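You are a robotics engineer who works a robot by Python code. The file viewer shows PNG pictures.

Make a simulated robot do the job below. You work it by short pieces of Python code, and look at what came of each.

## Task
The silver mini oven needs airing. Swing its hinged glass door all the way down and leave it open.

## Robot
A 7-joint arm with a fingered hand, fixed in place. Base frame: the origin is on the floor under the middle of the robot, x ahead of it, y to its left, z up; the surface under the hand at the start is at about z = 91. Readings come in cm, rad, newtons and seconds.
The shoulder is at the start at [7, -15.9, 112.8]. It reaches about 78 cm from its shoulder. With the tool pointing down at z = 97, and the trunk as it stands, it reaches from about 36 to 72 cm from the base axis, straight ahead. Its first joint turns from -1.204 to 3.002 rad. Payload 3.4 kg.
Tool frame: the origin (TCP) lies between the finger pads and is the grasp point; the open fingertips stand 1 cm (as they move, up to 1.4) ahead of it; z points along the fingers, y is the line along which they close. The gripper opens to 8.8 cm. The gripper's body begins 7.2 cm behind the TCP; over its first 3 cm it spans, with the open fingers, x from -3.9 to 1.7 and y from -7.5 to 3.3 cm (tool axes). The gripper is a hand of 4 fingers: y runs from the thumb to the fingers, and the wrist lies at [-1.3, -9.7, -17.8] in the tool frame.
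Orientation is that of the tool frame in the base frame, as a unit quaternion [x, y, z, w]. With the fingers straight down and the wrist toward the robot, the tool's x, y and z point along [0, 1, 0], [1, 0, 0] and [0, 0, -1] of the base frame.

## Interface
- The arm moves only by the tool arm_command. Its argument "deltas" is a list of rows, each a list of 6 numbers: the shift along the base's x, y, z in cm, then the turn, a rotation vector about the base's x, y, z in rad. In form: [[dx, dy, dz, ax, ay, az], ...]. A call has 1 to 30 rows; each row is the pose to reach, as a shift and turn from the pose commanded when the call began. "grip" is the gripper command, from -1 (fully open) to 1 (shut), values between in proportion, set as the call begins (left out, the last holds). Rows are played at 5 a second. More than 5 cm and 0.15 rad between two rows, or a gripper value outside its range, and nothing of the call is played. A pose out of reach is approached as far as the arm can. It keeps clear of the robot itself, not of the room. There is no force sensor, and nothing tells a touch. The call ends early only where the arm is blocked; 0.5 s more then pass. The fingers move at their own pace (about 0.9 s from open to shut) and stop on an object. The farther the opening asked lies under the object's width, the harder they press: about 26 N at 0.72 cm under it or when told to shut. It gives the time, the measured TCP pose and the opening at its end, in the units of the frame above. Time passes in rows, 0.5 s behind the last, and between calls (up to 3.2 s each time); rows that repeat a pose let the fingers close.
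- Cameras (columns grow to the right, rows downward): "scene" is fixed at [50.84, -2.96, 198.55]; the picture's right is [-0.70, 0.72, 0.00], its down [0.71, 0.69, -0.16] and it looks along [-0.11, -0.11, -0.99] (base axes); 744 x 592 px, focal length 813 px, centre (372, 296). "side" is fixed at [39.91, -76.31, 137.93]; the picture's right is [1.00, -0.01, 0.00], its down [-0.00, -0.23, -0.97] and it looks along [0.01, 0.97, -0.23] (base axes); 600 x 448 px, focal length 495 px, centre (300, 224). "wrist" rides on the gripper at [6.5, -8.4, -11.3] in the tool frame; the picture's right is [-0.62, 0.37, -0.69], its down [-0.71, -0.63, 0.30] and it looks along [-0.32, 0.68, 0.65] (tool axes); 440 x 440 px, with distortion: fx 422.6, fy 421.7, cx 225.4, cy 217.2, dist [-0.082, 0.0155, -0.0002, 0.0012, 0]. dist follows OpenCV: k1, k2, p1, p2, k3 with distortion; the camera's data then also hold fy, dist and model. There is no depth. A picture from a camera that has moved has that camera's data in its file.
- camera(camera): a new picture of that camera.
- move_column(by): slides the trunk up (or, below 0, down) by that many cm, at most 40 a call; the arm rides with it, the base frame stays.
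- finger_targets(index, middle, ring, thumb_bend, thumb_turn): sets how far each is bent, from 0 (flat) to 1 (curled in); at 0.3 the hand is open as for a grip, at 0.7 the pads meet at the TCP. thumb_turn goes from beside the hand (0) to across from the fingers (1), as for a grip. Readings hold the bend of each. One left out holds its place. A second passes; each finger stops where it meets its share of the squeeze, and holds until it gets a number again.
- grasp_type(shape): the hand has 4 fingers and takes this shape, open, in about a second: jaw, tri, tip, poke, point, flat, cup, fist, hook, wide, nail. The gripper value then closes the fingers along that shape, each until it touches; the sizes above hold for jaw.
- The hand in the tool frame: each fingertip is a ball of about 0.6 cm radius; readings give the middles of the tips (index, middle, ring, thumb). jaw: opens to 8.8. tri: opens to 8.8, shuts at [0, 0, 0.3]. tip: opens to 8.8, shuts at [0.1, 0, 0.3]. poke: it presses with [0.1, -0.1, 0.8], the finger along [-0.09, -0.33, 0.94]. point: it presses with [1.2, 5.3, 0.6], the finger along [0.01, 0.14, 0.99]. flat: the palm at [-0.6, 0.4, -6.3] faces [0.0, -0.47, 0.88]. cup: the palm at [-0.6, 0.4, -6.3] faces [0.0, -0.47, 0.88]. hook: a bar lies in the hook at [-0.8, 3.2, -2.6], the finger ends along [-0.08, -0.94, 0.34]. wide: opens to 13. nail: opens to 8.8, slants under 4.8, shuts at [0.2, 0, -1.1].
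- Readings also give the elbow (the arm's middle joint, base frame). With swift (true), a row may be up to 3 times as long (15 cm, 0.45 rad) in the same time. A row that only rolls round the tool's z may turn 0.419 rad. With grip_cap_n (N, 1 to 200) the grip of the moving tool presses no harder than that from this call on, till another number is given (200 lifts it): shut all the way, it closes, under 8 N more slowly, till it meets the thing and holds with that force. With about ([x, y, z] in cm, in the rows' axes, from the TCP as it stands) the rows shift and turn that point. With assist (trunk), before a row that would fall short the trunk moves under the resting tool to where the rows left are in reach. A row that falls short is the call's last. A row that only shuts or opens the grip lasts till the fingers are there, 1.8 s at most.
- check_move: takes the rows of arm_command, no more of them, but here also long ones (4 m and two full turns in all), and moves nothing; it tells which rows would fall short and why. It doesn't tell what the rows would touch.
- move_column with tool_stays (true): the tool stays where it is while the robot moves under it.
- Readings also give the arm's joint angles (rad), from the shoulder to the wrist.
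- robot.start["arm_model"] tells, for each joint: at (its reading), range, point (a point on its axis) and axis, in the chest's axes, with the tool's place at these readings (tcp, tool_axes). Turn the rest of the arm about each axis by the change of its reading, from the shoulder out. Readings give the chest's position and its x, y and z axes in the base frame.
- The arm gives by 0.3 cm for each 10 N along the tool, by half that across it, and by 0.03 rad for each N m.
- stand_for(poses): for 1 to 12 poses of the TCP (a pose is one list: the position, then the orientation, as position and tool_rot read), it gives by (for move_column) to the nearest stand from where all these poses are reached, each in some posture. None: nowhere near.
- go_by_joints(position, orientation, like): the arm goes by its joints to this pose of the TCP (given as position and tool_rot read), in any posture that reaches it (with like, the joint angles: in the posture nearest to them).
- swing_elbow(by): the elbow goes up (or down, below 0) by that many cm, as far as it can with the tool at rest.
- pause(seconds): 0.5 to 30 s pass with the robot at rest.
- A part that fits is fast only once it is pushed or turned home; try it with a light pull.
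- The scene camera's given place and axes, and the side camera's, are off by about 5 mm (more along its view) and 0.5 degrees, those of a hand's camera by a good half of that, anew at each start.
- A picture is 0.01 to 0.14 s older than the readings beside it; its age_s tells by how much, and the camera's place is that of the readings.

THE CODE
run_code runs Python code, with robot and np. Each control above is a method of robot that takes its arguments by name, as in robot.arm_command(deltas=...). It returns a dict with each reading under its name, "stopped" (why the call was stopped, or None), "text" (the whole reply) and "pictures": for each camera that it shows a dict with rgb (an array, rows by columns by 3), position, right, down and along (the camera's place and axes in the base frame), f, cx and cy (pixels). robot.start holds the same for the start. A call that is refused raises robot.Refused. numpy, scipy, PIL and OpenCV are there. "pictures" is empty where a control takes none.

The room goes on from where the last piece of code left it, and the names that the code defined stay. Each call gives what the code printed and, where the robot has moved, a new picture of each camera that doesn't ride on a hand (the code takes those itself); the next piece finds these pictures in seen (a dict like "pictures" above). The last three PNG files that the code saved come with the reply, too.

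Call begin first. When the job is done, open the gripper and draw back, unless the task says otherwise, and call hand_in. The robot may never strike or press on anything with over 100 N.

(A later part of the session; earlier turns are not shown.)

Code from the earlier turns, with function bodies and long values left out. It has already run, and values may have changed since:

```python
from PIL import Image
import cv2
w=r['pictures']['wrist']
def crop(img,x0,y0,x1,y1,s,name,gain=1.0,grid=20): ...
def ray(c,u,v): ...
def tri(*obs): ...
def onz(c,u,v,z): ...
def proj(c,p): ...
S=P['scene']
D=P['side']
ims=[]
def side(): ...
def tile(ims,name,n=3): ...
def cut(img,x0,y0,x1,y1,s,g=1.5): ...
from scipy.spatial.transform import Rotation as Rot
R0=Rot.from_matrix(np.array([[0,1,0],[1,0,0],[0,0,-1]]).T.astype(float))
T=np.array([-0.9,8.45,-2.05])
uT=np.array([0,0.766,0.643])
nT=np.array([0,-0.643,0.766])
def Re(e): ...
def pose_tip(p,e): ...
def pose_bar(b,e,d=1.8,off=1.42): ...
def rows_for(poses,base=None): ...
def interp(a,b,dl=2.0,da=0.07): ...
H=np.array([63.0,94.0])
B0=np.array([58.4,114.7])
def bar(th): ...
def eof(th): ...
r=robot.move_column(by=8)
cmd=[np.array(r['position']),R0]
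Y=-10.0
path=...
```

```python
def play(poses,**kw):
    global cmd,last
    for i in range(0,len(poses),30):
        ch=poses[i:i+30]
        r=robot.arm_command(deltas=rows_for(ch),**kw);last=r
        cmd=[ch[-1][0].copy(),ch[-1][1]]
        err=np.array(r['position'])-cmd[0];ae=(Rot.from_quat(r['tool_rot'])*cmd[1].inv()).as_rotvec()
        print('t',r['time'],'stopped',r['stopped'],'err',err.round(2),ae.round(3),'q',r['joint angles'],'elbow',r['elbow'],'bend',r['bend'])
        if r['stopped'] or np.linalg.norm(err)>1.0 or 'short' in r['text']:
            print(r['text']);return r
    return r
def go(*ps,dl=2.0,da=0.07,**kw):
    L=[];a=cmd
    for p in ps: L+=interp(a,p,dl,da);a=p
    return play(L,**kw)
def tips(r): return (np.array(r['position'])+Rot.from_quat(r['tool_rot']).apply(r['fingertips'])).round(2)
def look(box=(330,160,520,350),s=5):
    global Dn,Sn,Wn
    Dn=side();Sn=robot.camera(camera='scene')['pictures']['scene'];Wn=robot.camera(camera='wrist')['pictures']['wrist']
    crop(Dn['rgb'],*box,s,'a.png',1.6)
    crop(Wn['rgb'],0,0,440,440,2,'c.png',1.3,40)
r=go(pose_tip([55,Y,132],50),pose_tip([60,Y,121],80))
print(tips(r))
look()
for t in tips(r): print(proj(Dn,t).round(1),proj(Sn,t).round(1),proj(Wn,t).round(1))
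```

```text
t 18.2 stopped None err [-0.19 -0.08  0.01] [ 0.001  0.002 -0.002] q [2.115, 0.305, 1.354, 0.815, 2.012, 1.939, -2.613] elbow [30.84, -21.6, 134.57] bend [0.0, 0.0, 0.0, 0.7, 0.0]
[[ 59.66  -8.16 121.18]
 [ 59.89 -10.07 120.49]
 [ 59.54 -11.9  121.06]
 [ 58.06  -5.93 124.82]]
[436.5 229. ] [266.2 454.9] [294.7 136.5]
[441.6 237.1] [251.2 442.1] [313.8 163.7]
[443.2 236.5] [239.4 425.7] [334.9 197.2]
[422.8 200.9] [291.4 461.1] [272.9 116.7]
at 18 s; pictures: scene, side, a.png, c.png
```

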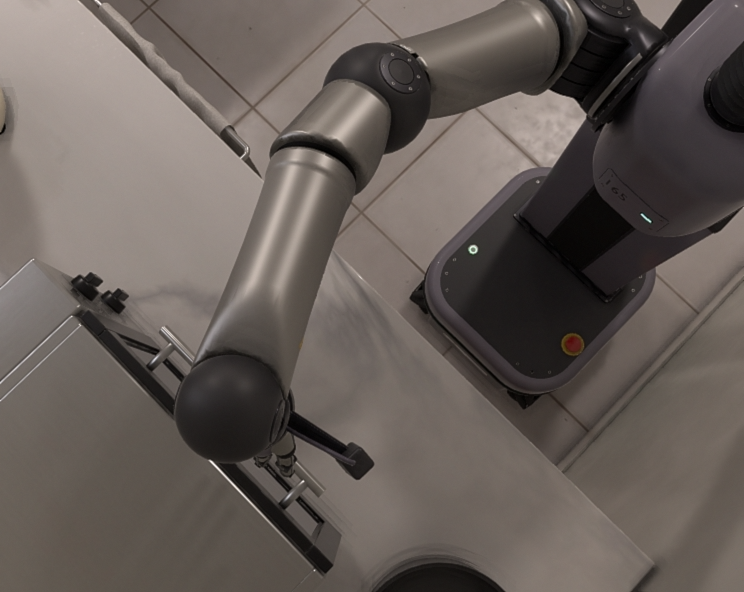

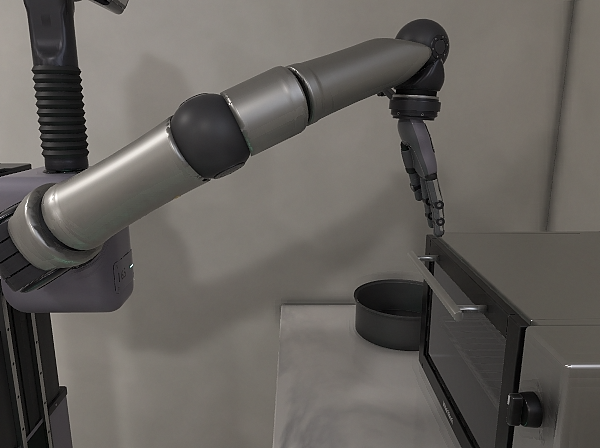

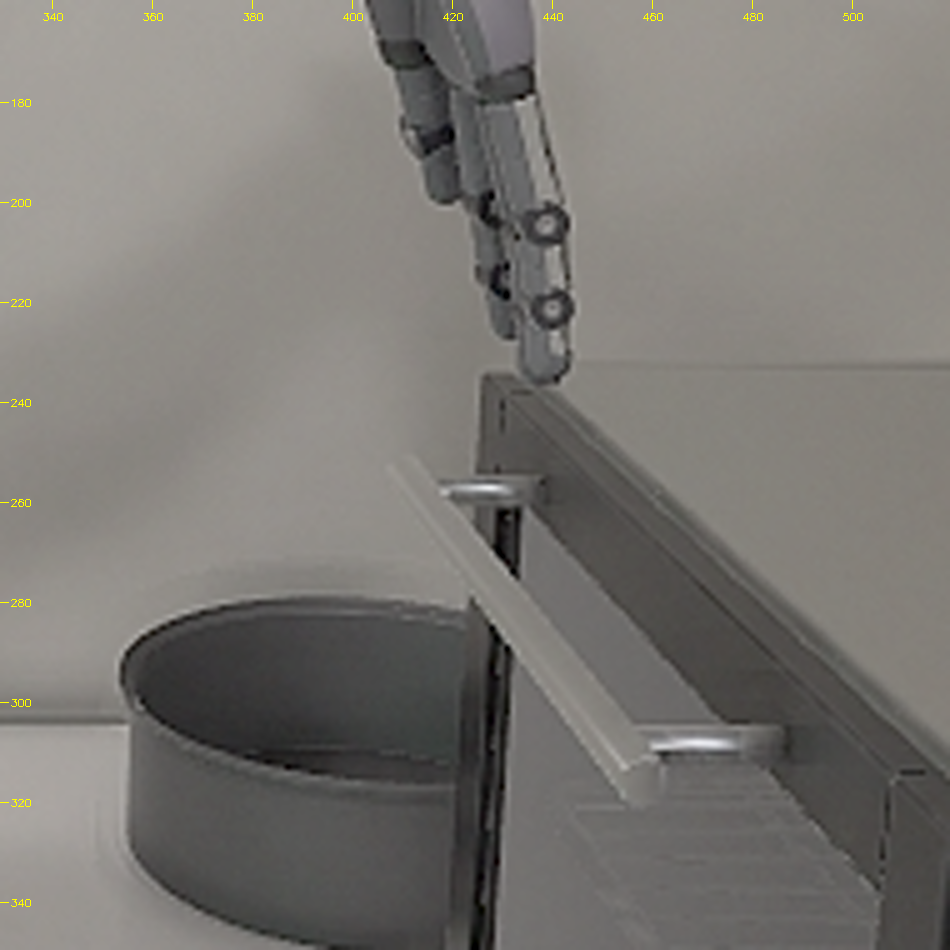

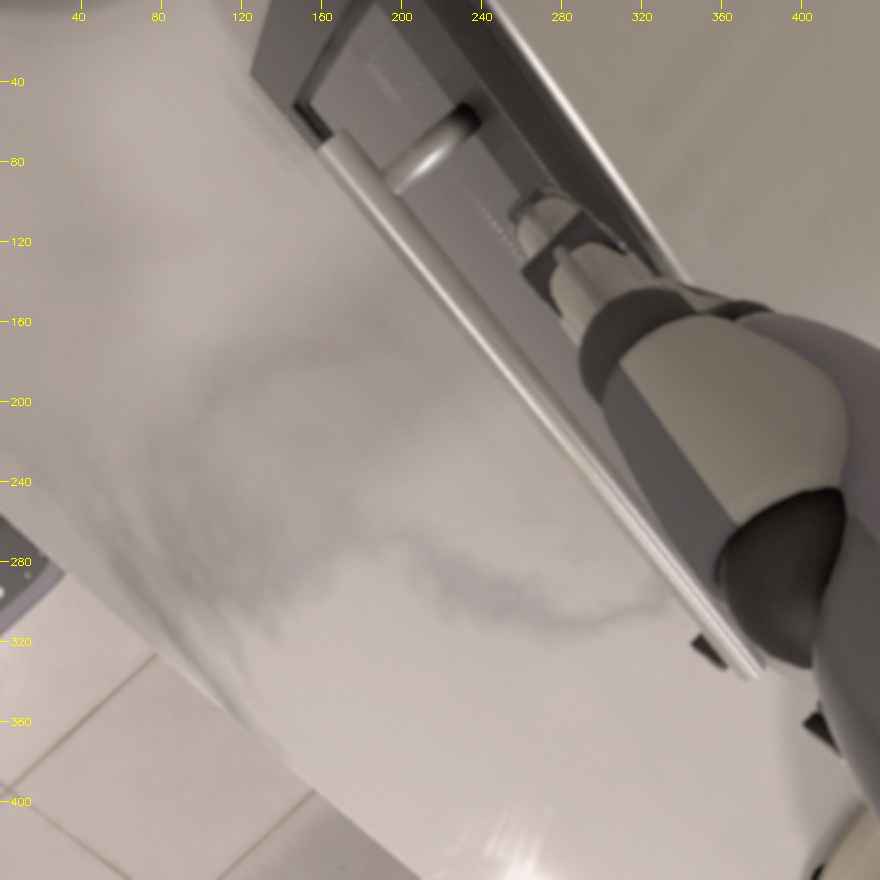

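```python
def cal(c): c=dict(c);c['cx']=300-4.5;c['cy']=224-4.7;return c
Dc=cal(D);W1=Wn
print('handle L',tri((Dc,410,253),(W1,164.5,70)),tri((Dc,410,253),(W1,164.5,70),(w,246,287)),tri((Dc,410,253),(W1,164.5,70),(S,320.5,493.5)))
print('handle R',tri((Dc,457.5,316.5),(W1,377,335)),tri((Dc,457.5,316.5),(W1,377,335),(w,350,396)),tri((Dc,457.5,316.5),(W1,377,335),(S,161.5,327)))
print('post L base',tri((Dc,438,257),(W1,233,58)),tri((Dc,438,257),(W1,233,58),(w,265,271)))
print('door bottom L',tri((Dc,418.5,360),(W1,124.5,36.5)),tri((Dc,418.5,360),(W1,124.5,36.5),(w,132,269)))
print('door top L',tri((Dc,426,234.5),(S,332,564.5)))
print('corner',tri((Dc,281,304),(S,654,565)))
print('back corner',tri((Dc,546,262),(w,116,32)), onz(w,116,32,91))
```

```text
handle L (array([ 58.25,  -2.13, 115.08]), [0.0, 0.0]) (array([ 58.08,  -2.26, 114.96]), [0.21, 0.23, 0.4]) (array([ 58.6 ,  -2.02, 115.01]), [0.31, 0.34, 0.62])
handle R (array([ 58.15, -25.62, 115.  ]), [0.07, 0.07]) (array([ 58.11, -25.67, 114.97]), [0.04, 0.12, 0.1]) (array([ 58.39, -25.58, 115.  ]), [0.28, 0.18, 0.43])
post L base (array([ 61.97,  -4.09, 115.  ]), [0.12, 0.12]) (array([ 61.96,  -4.04, 114.88]), [0.2, 0.07, 0.15])
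door bottom L (array([62.11,  3.28, 93.61]), [0.04, 0.04]) (array([62.07,  3.28, 93.57]), [0.09, 0.02, 0.1])
door top L (array([ 62.62,   3.63, 116.55]), [0.42, 0.42])
corner (array([37.63, 35.01, 90.79]), [0.6, 0.6])
back corner (array([95.43, 32.37, 99.09]), [4.25, 4.25]) [98.72 33.86 91.  ]
at 18 s; pictures: none, as the robot has not moved
```

```python
Y=-11.0
B0=np.array([58.2,115.0]);H=np.array([62.7,94.0])
r=go(pose_tip([60.4,Y,118],80),pose_tip([60.55,Y,113.0],80),dl=0.8)
print(tips(r))
look()
```

```text
t 20.9 stopped None err [-0.14 -0.08 -0.02] [ 0.001  0.002 -0.002] q [2.012, 0.436, 1.323, 1.054, 1.974, 1.766, -2.541] elbow [31.3, -25.13, 131.5] bend [0.0, 0.0, 0.0, 0.7, 0.0]
[[ 60.26  -9.16 113.15]
 [ 60.49 -11.07 112.46]
 [ 60.14 -12.9  113.03]
 [ 58.66  -6.93 116.79]]
at 21 s; pictures: scene, side, a.png, c.png
```

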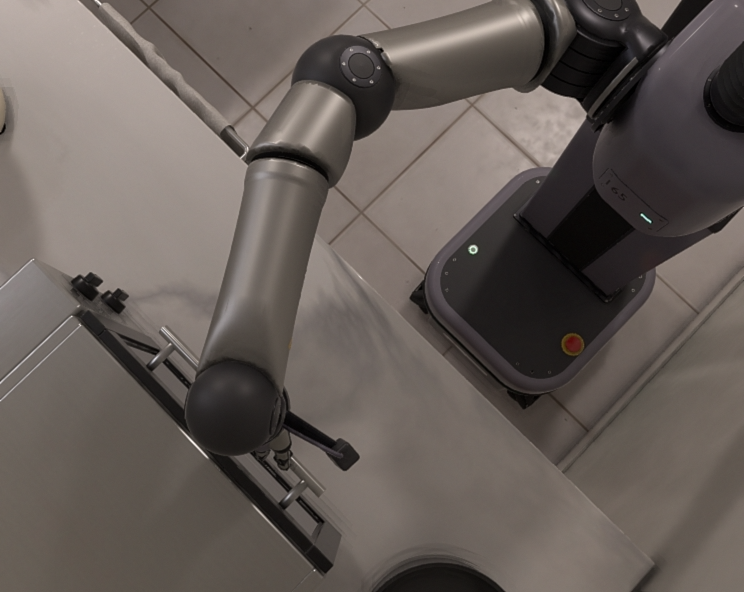

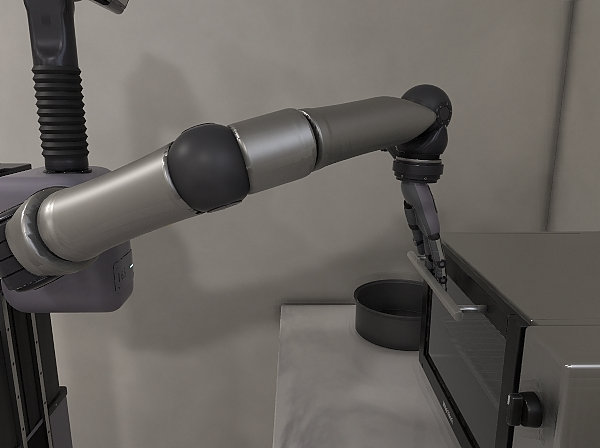

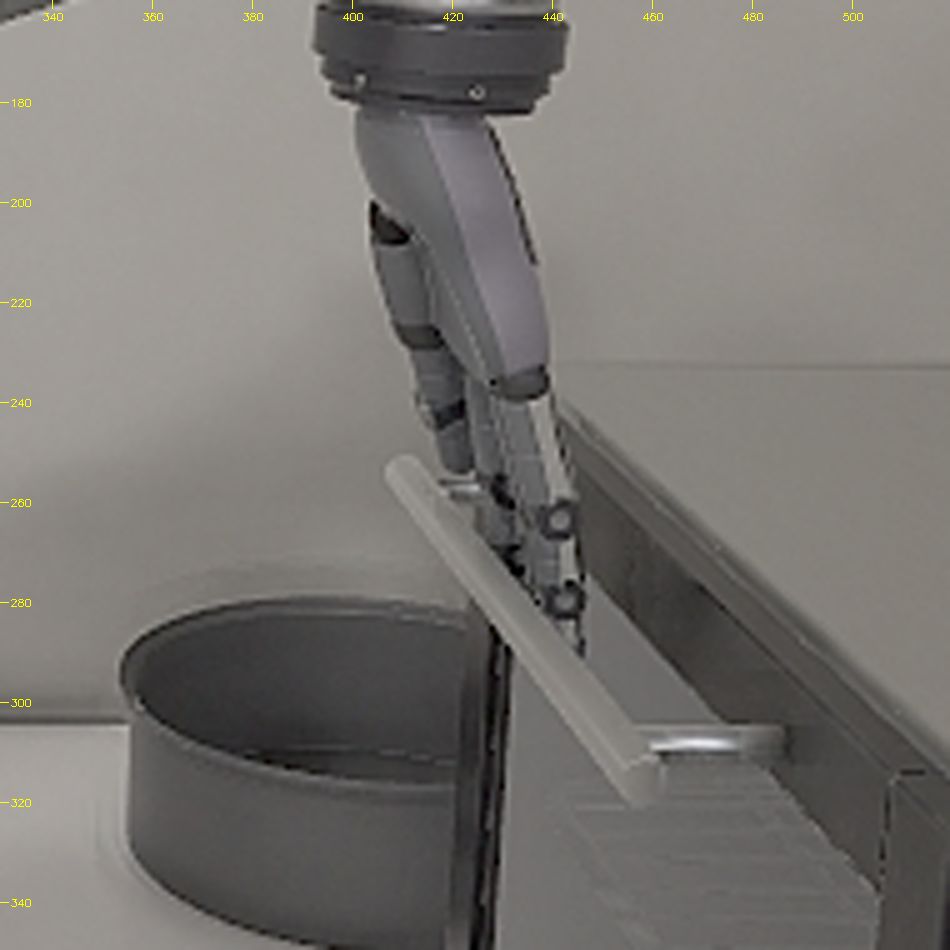

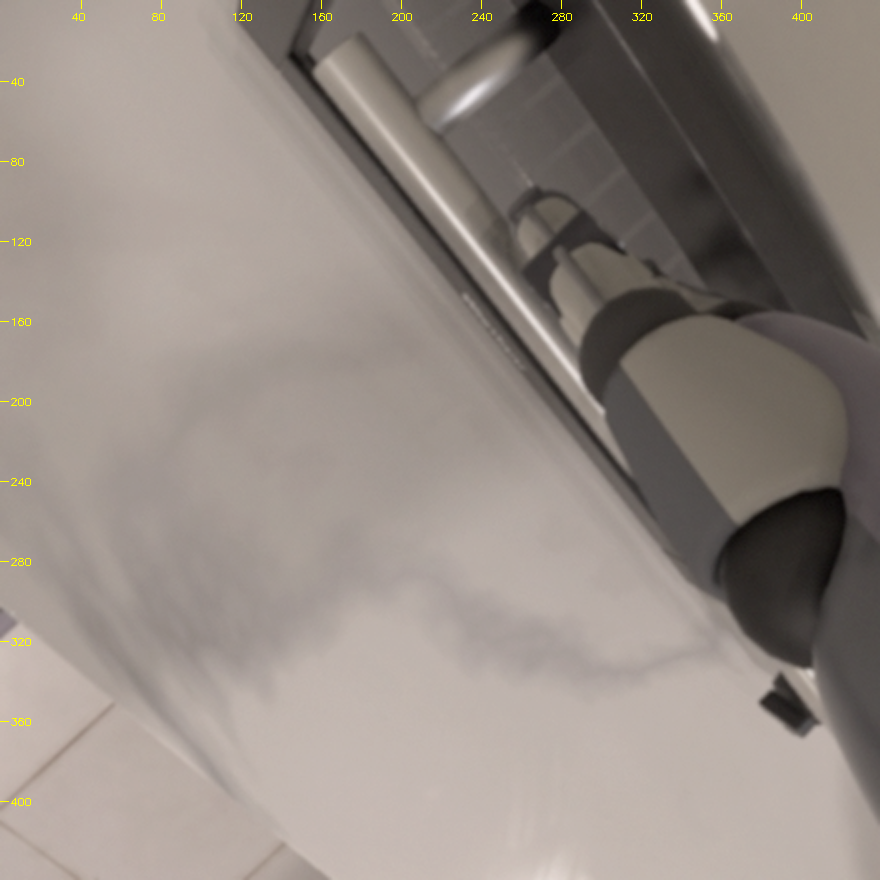

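```python
def eof(th): return 80-th*0.7
def arc(a,b,st=1.0,**k): 
    n=int(np.ceil(abs(b-a)/st));return [pose_bar(bar(t),eof(t),**k) for t in np.linspace(a,b,n+1)[1:]]
r=play(interp(cmd,pose_bar(bar(0),80),0.3)+arc(0,8,0.7))
print(tips(r))
look()
```

```text
t 24.5 stopped None err [-0.23  0.09 -0.04] [ 0.004  0.004 -0.001] q [2.073, 0.627, 1.326, 1.447, 1.934, 1.648, -2.351] elbow [28.44, -29.95, 131.68] bend [0.0, 0.0, 0.0, 0.7, 0.0]
[[ 56.69  -9.06 113.  ]
 [ 57.22 -10.98 112.14]
 [ 56.79 -12.85 112.93]
 [ 54.82  -6.76 116.39]]
at 25 s; pictures: scene, side, a.png, c.png
```

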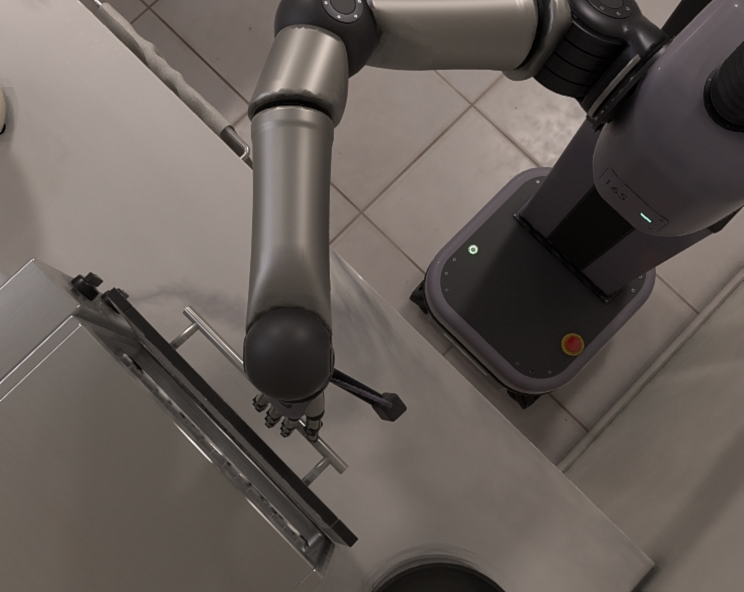

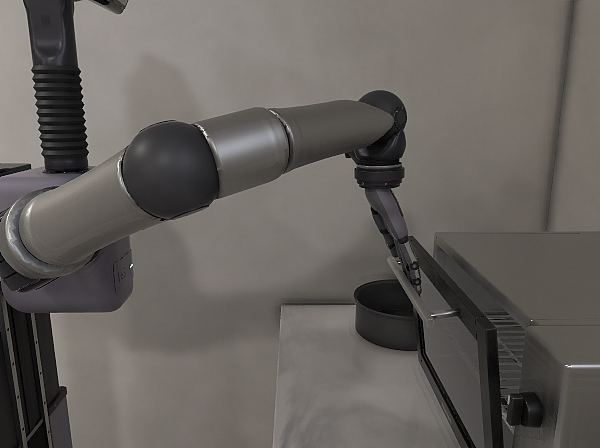

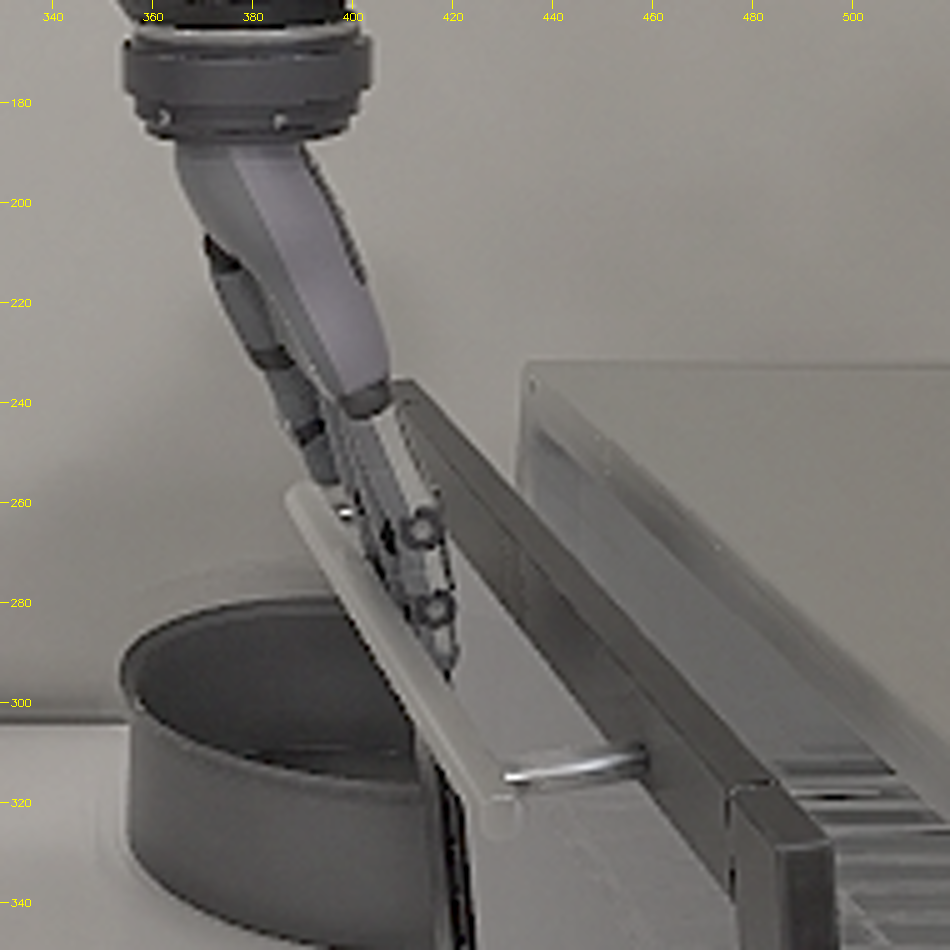

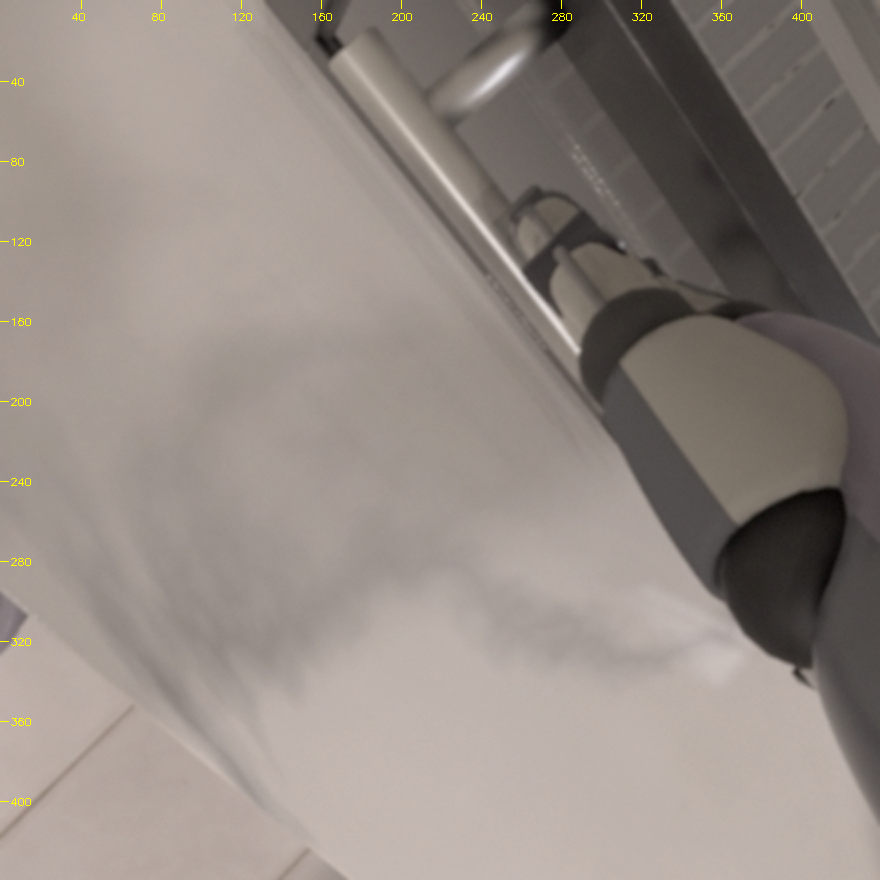

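```python
def ony(c,u,v,y):
    o,d=ray(c,u,v);return (o+d*(y-o[1])/d[1]).round(2)
print(ony(Dc,457.5,316.5,-25.6),ony(Dc,429.5,323,-25.6),bar(8))
r=play(arc(8,28,1.0))
print(tips(r))
look((290,200,520,430),4)
print(bar(28),proj(Dc,[bar(28)[0],-25.6,bar(28)[2]]))
```

```text
[ 58.09 -25.6  114.97] [ 55.04 -25.6  114.2 ] [ 55.32115857 -11.         114.16935049]
t 29.0 stopped None err [-0.29  0.04  0.07] [ 0.003  0.002 -0.002] q [2.135, 0.909, 1.272, 2.075, 1.682, 1.422, -2.009] elbow [23.6, -36.09, 130.44] bend [0.01, 0.0, 0.0, 0.7, 0.0]
[[ 50.35  -9.1  109.84]
 [ 51.02 -10.99 109.05]
 [ 50.52 -12.91 109.77]
 [ 47.78  -6.82 112.63]]
[ 48.86783301 -11.         110.42927742] [372.64641127 354.17243441]
at 29 s; pictures: scene, side, a.png, c.png
```

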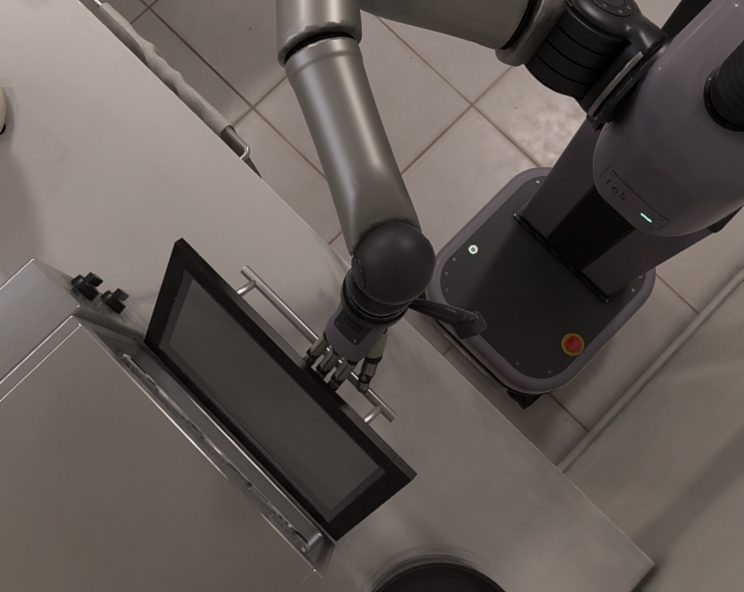

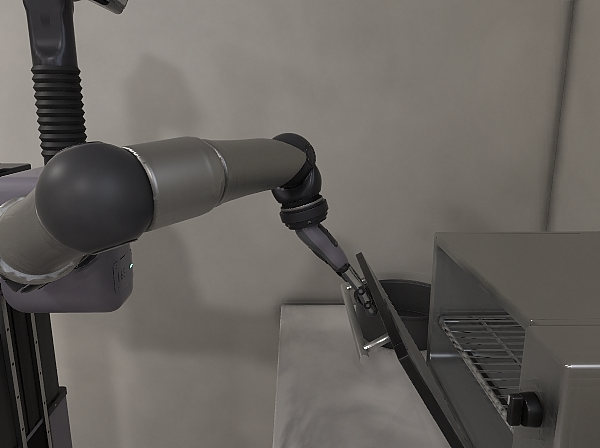

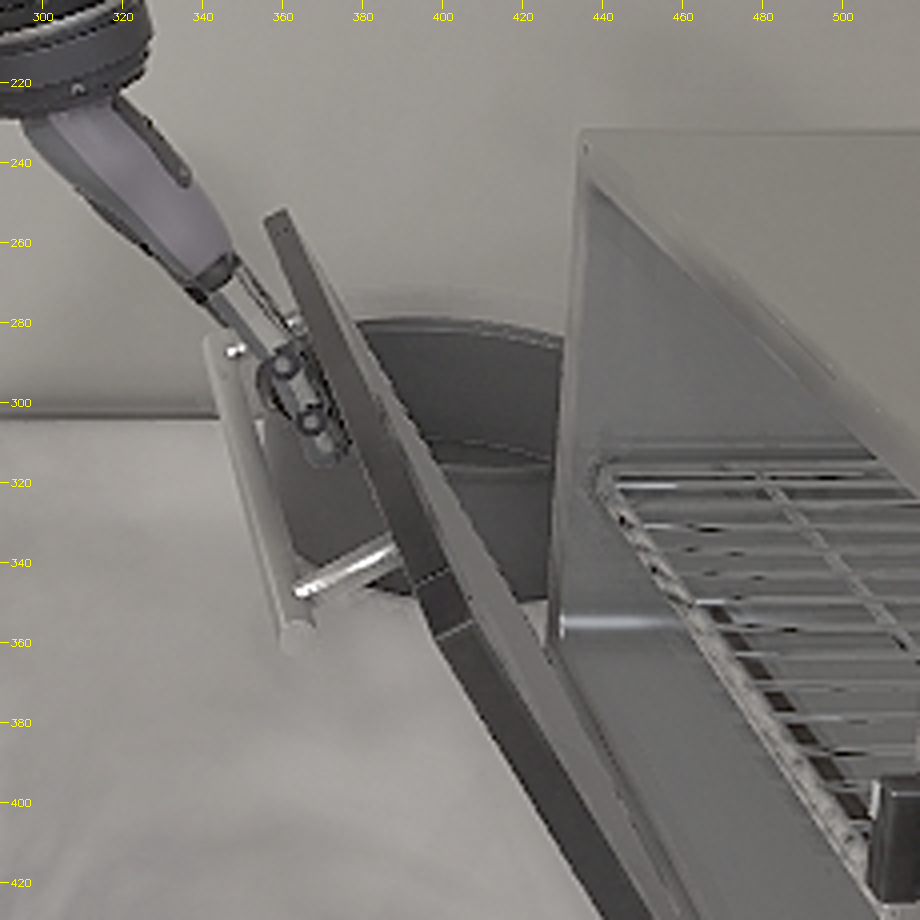

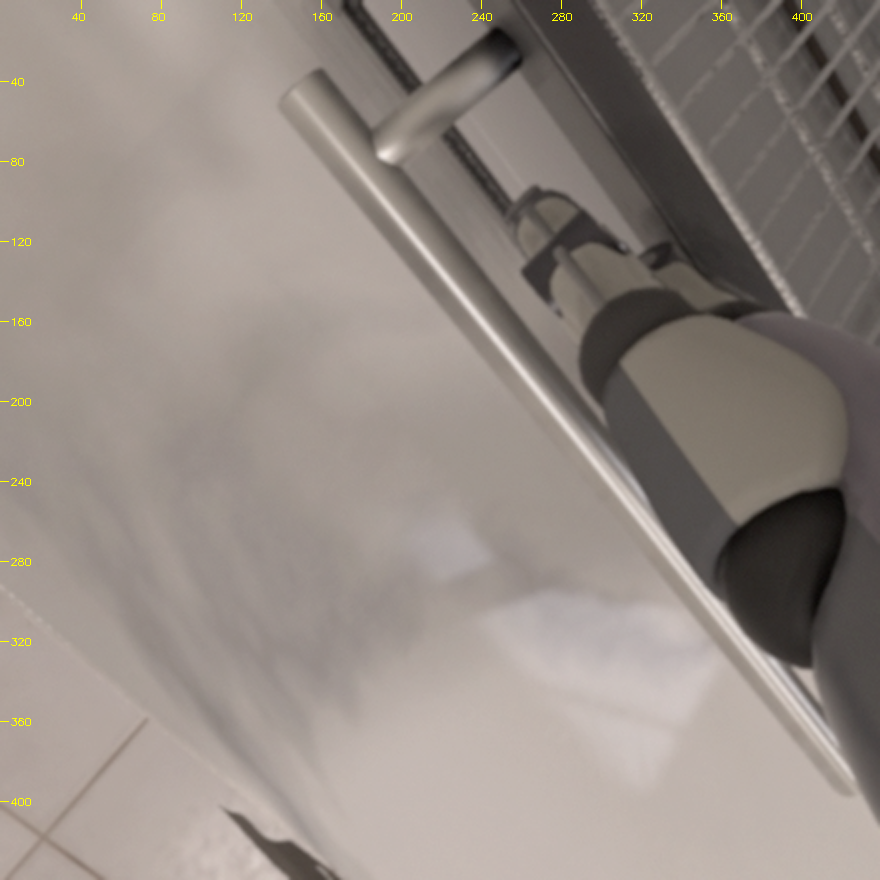

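```python
a0=ony(Dc,457.5,316.5,-25.6);a1=ony(Dc,363.5,358.5,-25.6)
c0=ony(Dc,519,326,-31.7);c1=ony(Dc,398.5,359,-31.7)
l0=ony(Dc,426,234.5,3.4);l1=ony(Dc,355,254,3.4)
print(a0,a1,c0,c1,l0,l1)
from scipy.optimize import least_squares
def rot2(p,h,t):
    v=p-h;return h+np.array([v[0]*np.cos(t)-v[1]*np.sin(t),v[0]*np.sin(t)+v[1]*np.cos(t)])
f=lambda x:np.r_[[rot2(p[[0,2]],x[:2],x[2])-q[[0,2]] for p,q in [(a0,a1),(c0,c1),(l0,l1)]]].ravel()
s=least_squares(f,[63,94,.5]);print(s.x[:2],np.degrees(s.x[2]),s.fun.round(2))
print('back corner', ony(Dc,407.5,355,-31.7))
crop(Sn['rgb'],120,220,440,560,3,'b.png',1.6)
def pose2(b,e,yaw,d=1.8,off=1.42):
    R=Rot.from_rotvec([0,0,-np.radians(yaw)])*Re(e);return np.array(b,float)-R.apply(T-d*uT+off*nT),R
for Yt,yw,ee in [(-9,15,25),(-9,20,25),(-9,25,25),(-9,20,15),(-9,20,32)]:
    path=[]
    for t in range(32,89,4):
        k=min(1,(t-28)/25);b=bar(t);b[1]=-11+(Yt+11)*k
        path.append(pose2(b,np.interp(t,[28,88],[eof(28),ee]),yw*k))
    print(Yt,yw,ee,robot.check_move(deltas=rows_for(path))['text'])
```

```text
[ 58.09 -25.6  114.97] [ 47.86 -25.6  109.9 ] [ 62.   -31.7  116.72] [ 50.38 -31.7  113.21] [ 62.12   3.4  116.59] [ 50.36   3.4  113.21]
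[62.61962874 93.06669131] 29.826129536520085 [-0.06 -0.08 -0.06  0.07  0.13  0.02]
back corner [ 51.25 -31.7  113.64]
-9 15 25 would fall short: row 9, 10, 11 (row 9: joint 4 at its end (1 is at the shoulder); short by 1.8 cm and 0.035 rad; another posture of the arm reaches the last pose; with assist the robot looks for a place from which the rows are in reach)
fingertips at the last pose, as now bent (base frame): [[43.6, -7.6, 90.7], [44.0, -9.7, 90.5], [42.8, -11.3, 90.8], [40.6, -4.4, 91.6]]
-9 20 25 every row is in reach
fingertips at the last pose, as now bent (base frame): [[43.7, -7.8, 90.7], [44.0, -9.9, 90.5], [42.6, -11.4, 90.8], [41.0, -4.4, 91.6]]
-9 25 25 every row is in reach
fingertips at the last pose, as now bent (base frame): [[43.8, -8.0, 90.7], [43.9, -10.2, 90.5], [42.3, -11.5, 90.8], [41.4, -4.4, 91.6]]
-9 20 15 every row is in reach
fingertips at the last pose, as now bent (base frame): [[43.6, -7.8, 91.0], [43.9, -9.9, 91.0], [42.4, -11.4, 91.1], [40.8, -4.3, 91.3]]
-9 20 32 every row is in reach
fingertips at the last pose, as now bent (base frame): [[43.7, -7.8, 90.5], [44.0, -9.9, 90.1], [42.6, -11.5, 90.5], [41.2, -4.5, 91.8]]
at 29 s; pictures: scene, side, b.png
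```

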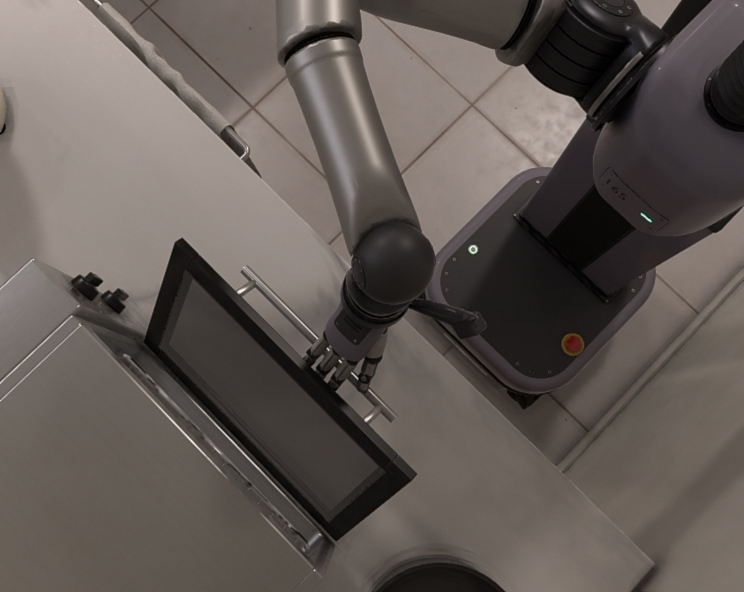

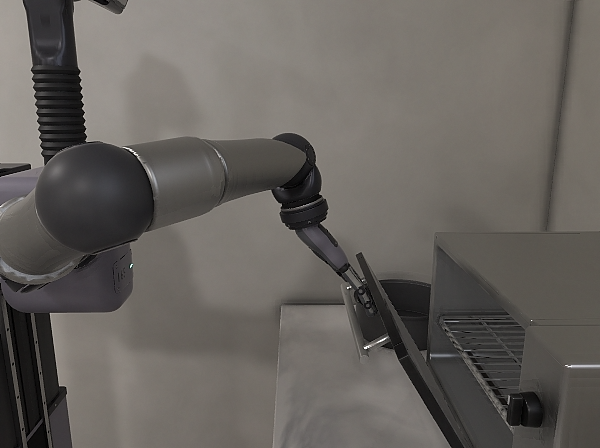

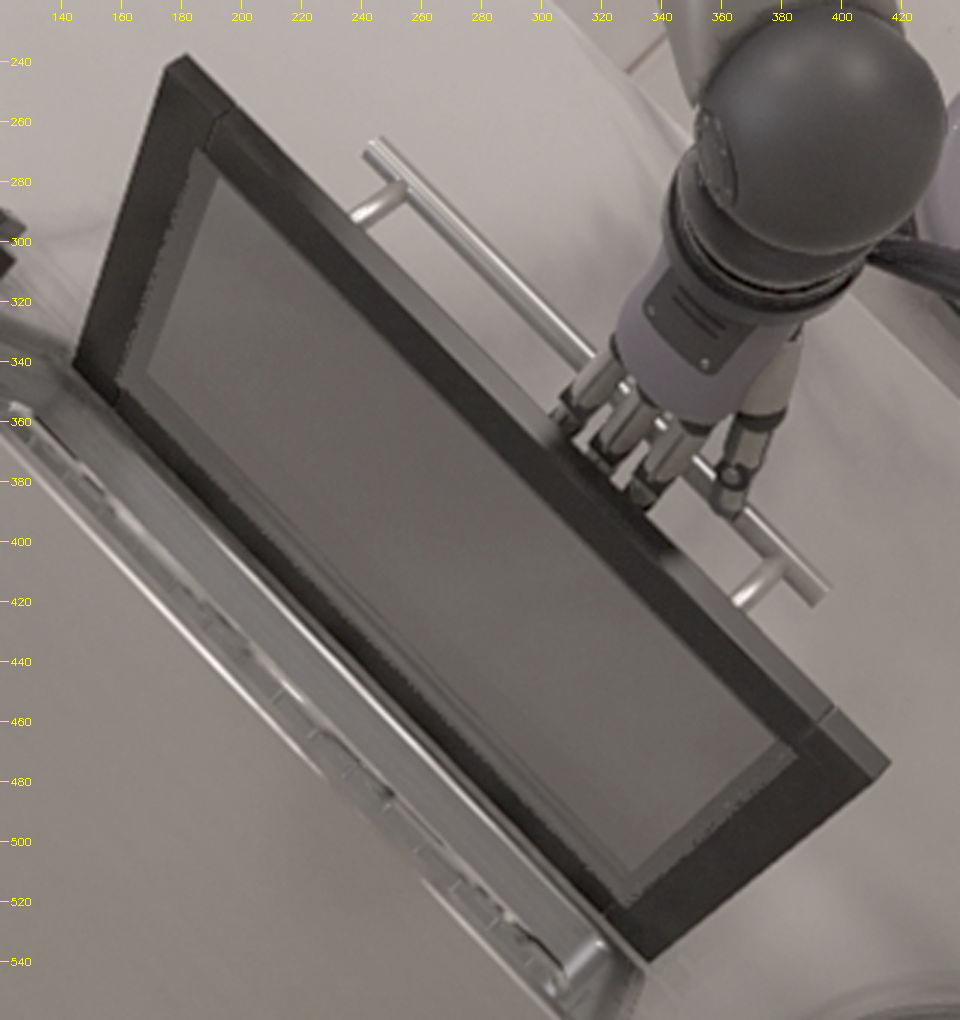

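```python
Dp=Dn
r=play(arc(28,29.3,0.3));robot.pause(seconds=1.0)
look((290,200,520,430),4)
tile([cut(Dp['rgb'],320,240,430,380,6),cut(Dn['rgb'],320,240,430,380,6)],'b.png',2)
print(tips(r))
```

```text
t 30.8 stopped None err [-0.24  0.01  0.09] [ 0.001  0.008 -0.002] q [2.135, 0.92, 1.267, 2.105, 1.663, 1.412, -1.988] elbow [23.9, -36.41, 130.26] bend [0.01, 0.0, 0.0, 0.7, 0.0]
[[ 50.04  -9.13 109.52]
 [ 50.86 -11.02 108.81]
 [ 50.13 -12.95 109.36]
 [ 47.44  -6.84 112.29]]
at 32 s; pictures: scene, side, a.png, c.png, b.png
```

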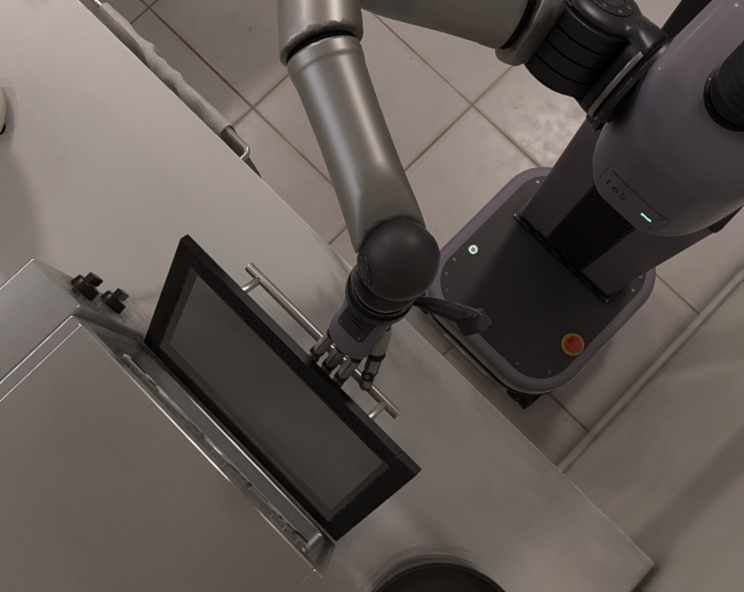

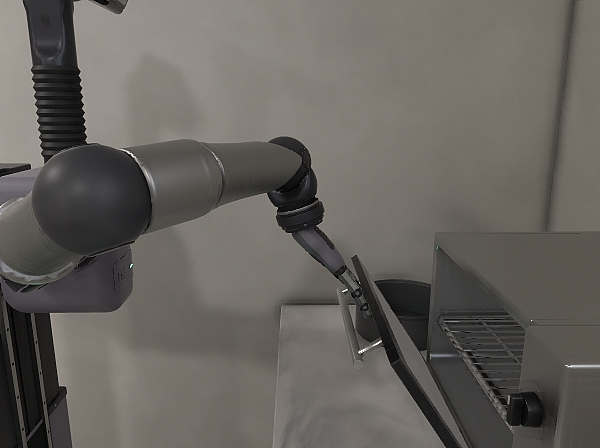

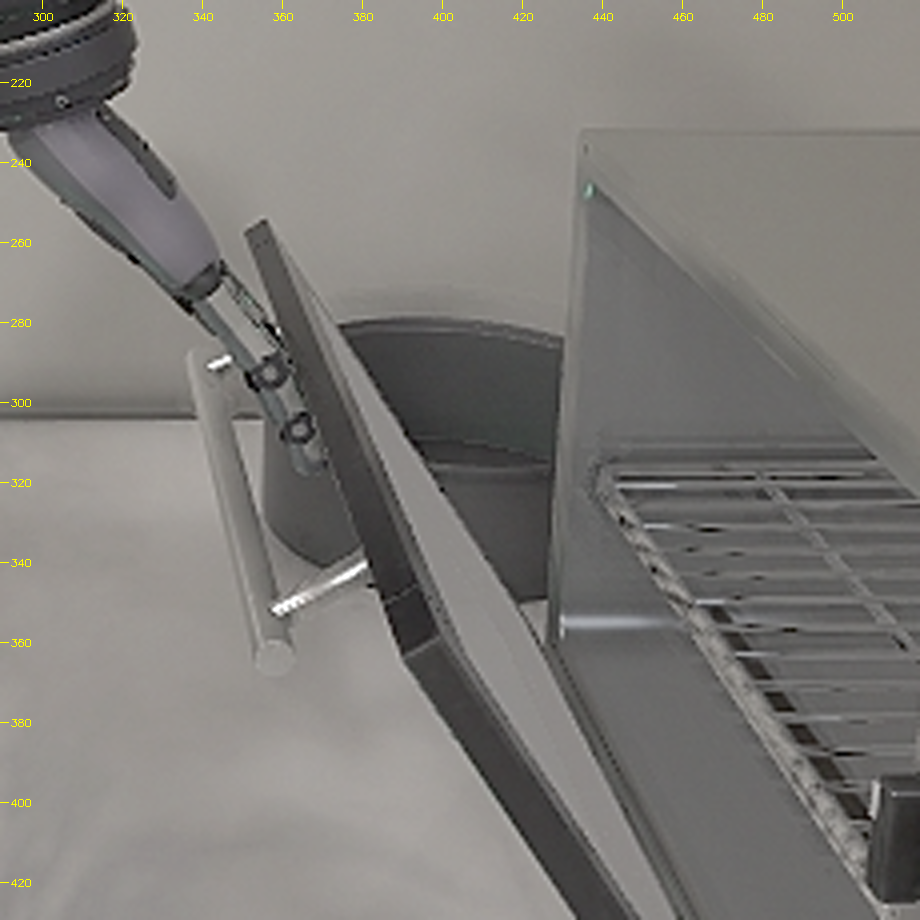

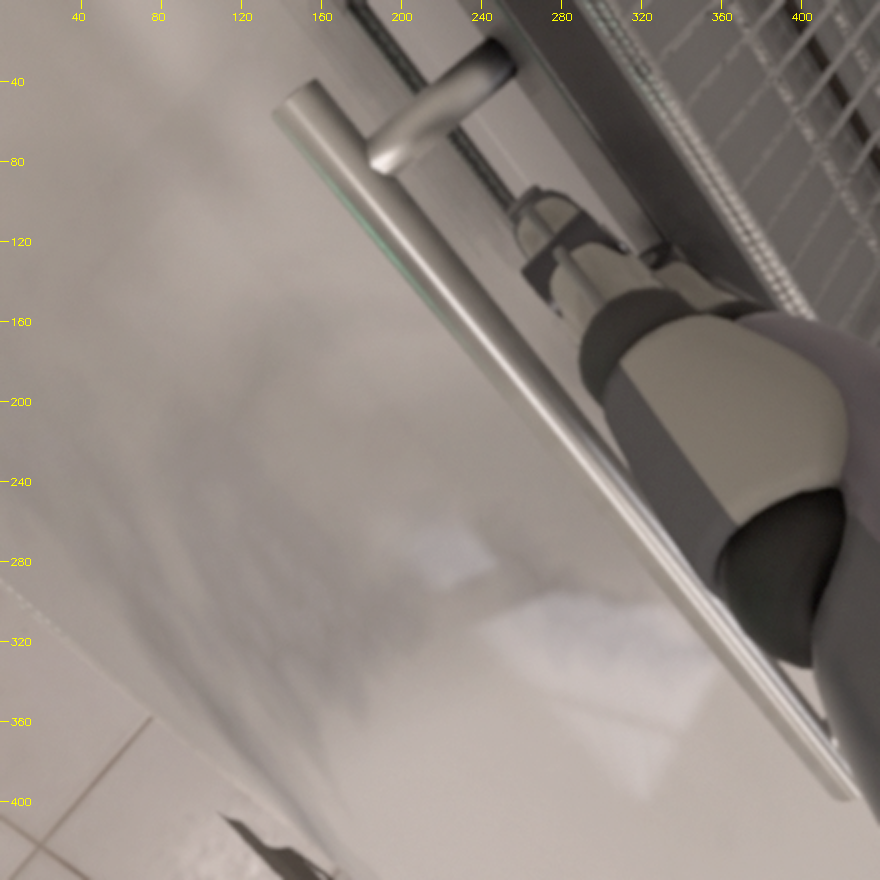

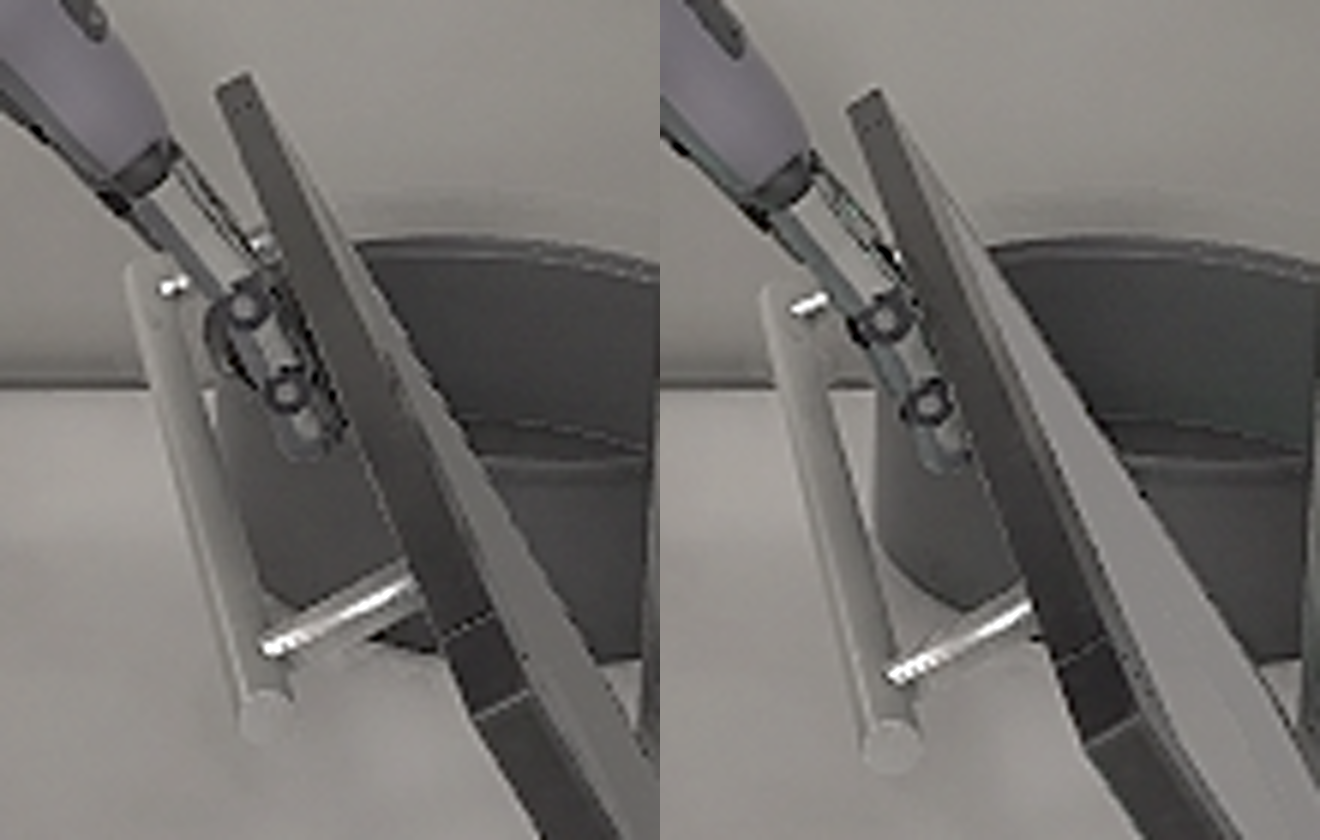

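```python
H=np.array([62.6,93.4]);B0=np.array([58.15,115.0])
print(ony(Dc,358,363.5,-25.6),bar(32))
def pose3(t,d=1.9,off=2.2,psi=None,e=None):
    if psi is None: psi=np.interp(t,[32,58],[0,22])
    if e is None: e=np.interp(t,[32,83],[59.5,17])
    R=Re(e)*Rot.from_rotvec(nT*np.radians(psi));return bar(t)-R.apply(T-d*uT+off*nT),R
print(cmd[0],pose3(31.5)[0],pose3(32)[0])
print(robot.check_move(deltas=rows_for([pose3(t) for t in range(34,85,2)]))['text'])
for t in [60,70,80,84]:
    p,R=pose3(t);print(t,bar(t).round(1),'wrist',(p+R.apply([-1.3,-9.7,-17.8])).round(1),'cam',(p+R.apply([6.5,-8.4,-11.3])).round(1),'thumb base',(p+R.apply([1,-2.6,-8])).round(1),'thumb',(p+R.apply([3.3,4.7,-3.9])).round(1))
```

```text
[ 47.25 -25.6  109.28] [ 47.37992986 -11.         109.35969815]
[ 41.98616485 -10.1        110.1676281 ] [ 41.73025817 -10.1        109.85905049] [ 41.59040576 -10.1        109.7268397 ]
every row is in reach
fingertips at the last pose, as now bent (base frame): [[43.0, -9.8, 92.5], [43.3, -11.9, 92.6], [41.9, -13.4, 92.9], [40.4, -6.3, 92.6]]
60 [ 41.7 -11.  100.3] wrist [ 26.5  -3.1 114.6] cam [ 30.3   2.2 106.7] thumb base [ 34.3  -5.3 105.3] thumb [ 42.   -6.3 101.6]
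70 [ 40.8 -11.   96.6] wrist [ 23.7  -3.1 108.6] cam [ 28.6   2.2 101.3] thumb base [ 32.7  -5.3 100.5] thumb [41.  -6.3 97.9]
80 [ 40.6 -11.   92.8] wrist [ 21.9  -3.1 102.1] cam [27.8  2.2 95.6] thumb base [32.  -5.3 95.4] thumb [40.6 -6.3 94. ]
84 [ 40.7 -11.   91.2] wrist [21.7 -3.1 99.8] cam [27.8  2.2 93.5] thumb base [32.  -5.3 93.5] thumb [40.6 -6.3 92.5]
at 32 s; pictures: scene, side
```

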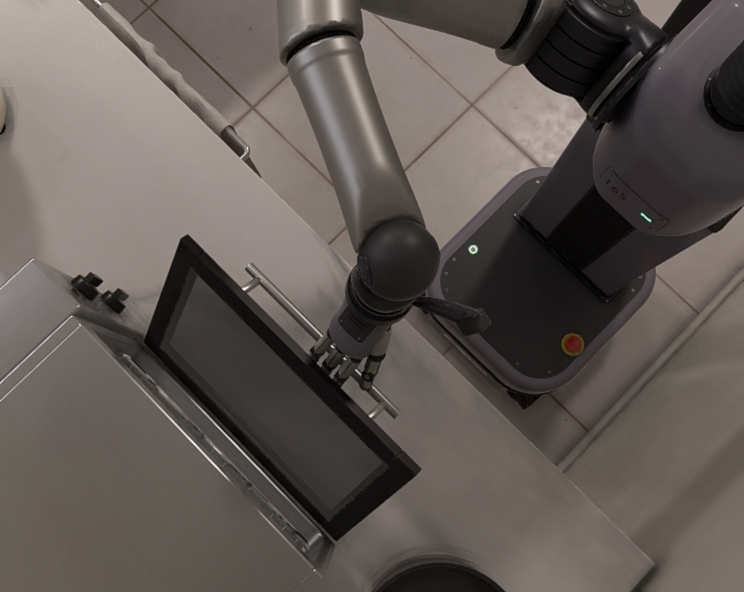

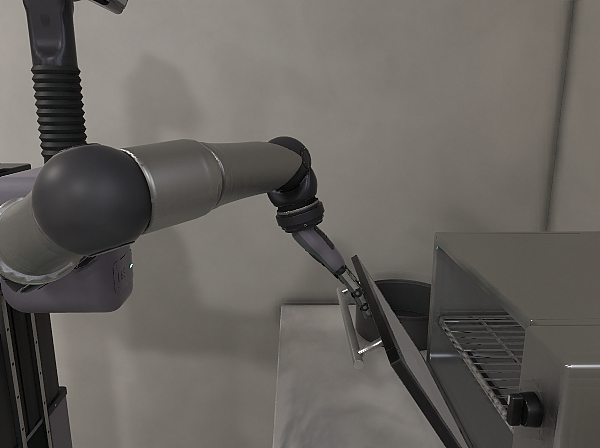

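```python
r=play([pose3(t) for t in np.arange(31.5,52.1,0.75)]);robot.pause(seconds=0.5)
look((260,240,480,448),4)
crop(Sn['rgb'],140,180,500,560,3,'b.png',1.6)
print(tips(r),bar(51.75))
```

```text
t 38.1 stopped None err [-0.27 -0.09  0.2 ] [ 0.005 -0.     0.004] q [2.075, 0.716, 1.066, 2.466, 1.157, 1.553, -1.25] elbow [27.63, -32.39, 130.78] bend [0.0, 0.02, 0.0, 0.7, 0.0]
[[ 45.43  -9.75 103.5 ]
 [ 45.6  -11.72 103.17]
 [ 44.96 -13.35 104.18]
 [ 42.74  -6.47 104.91]] [ 42.88218622 -11.         103.27776896]
at 39 s; pictures: scene, side, a.png, c.png, b.png
```

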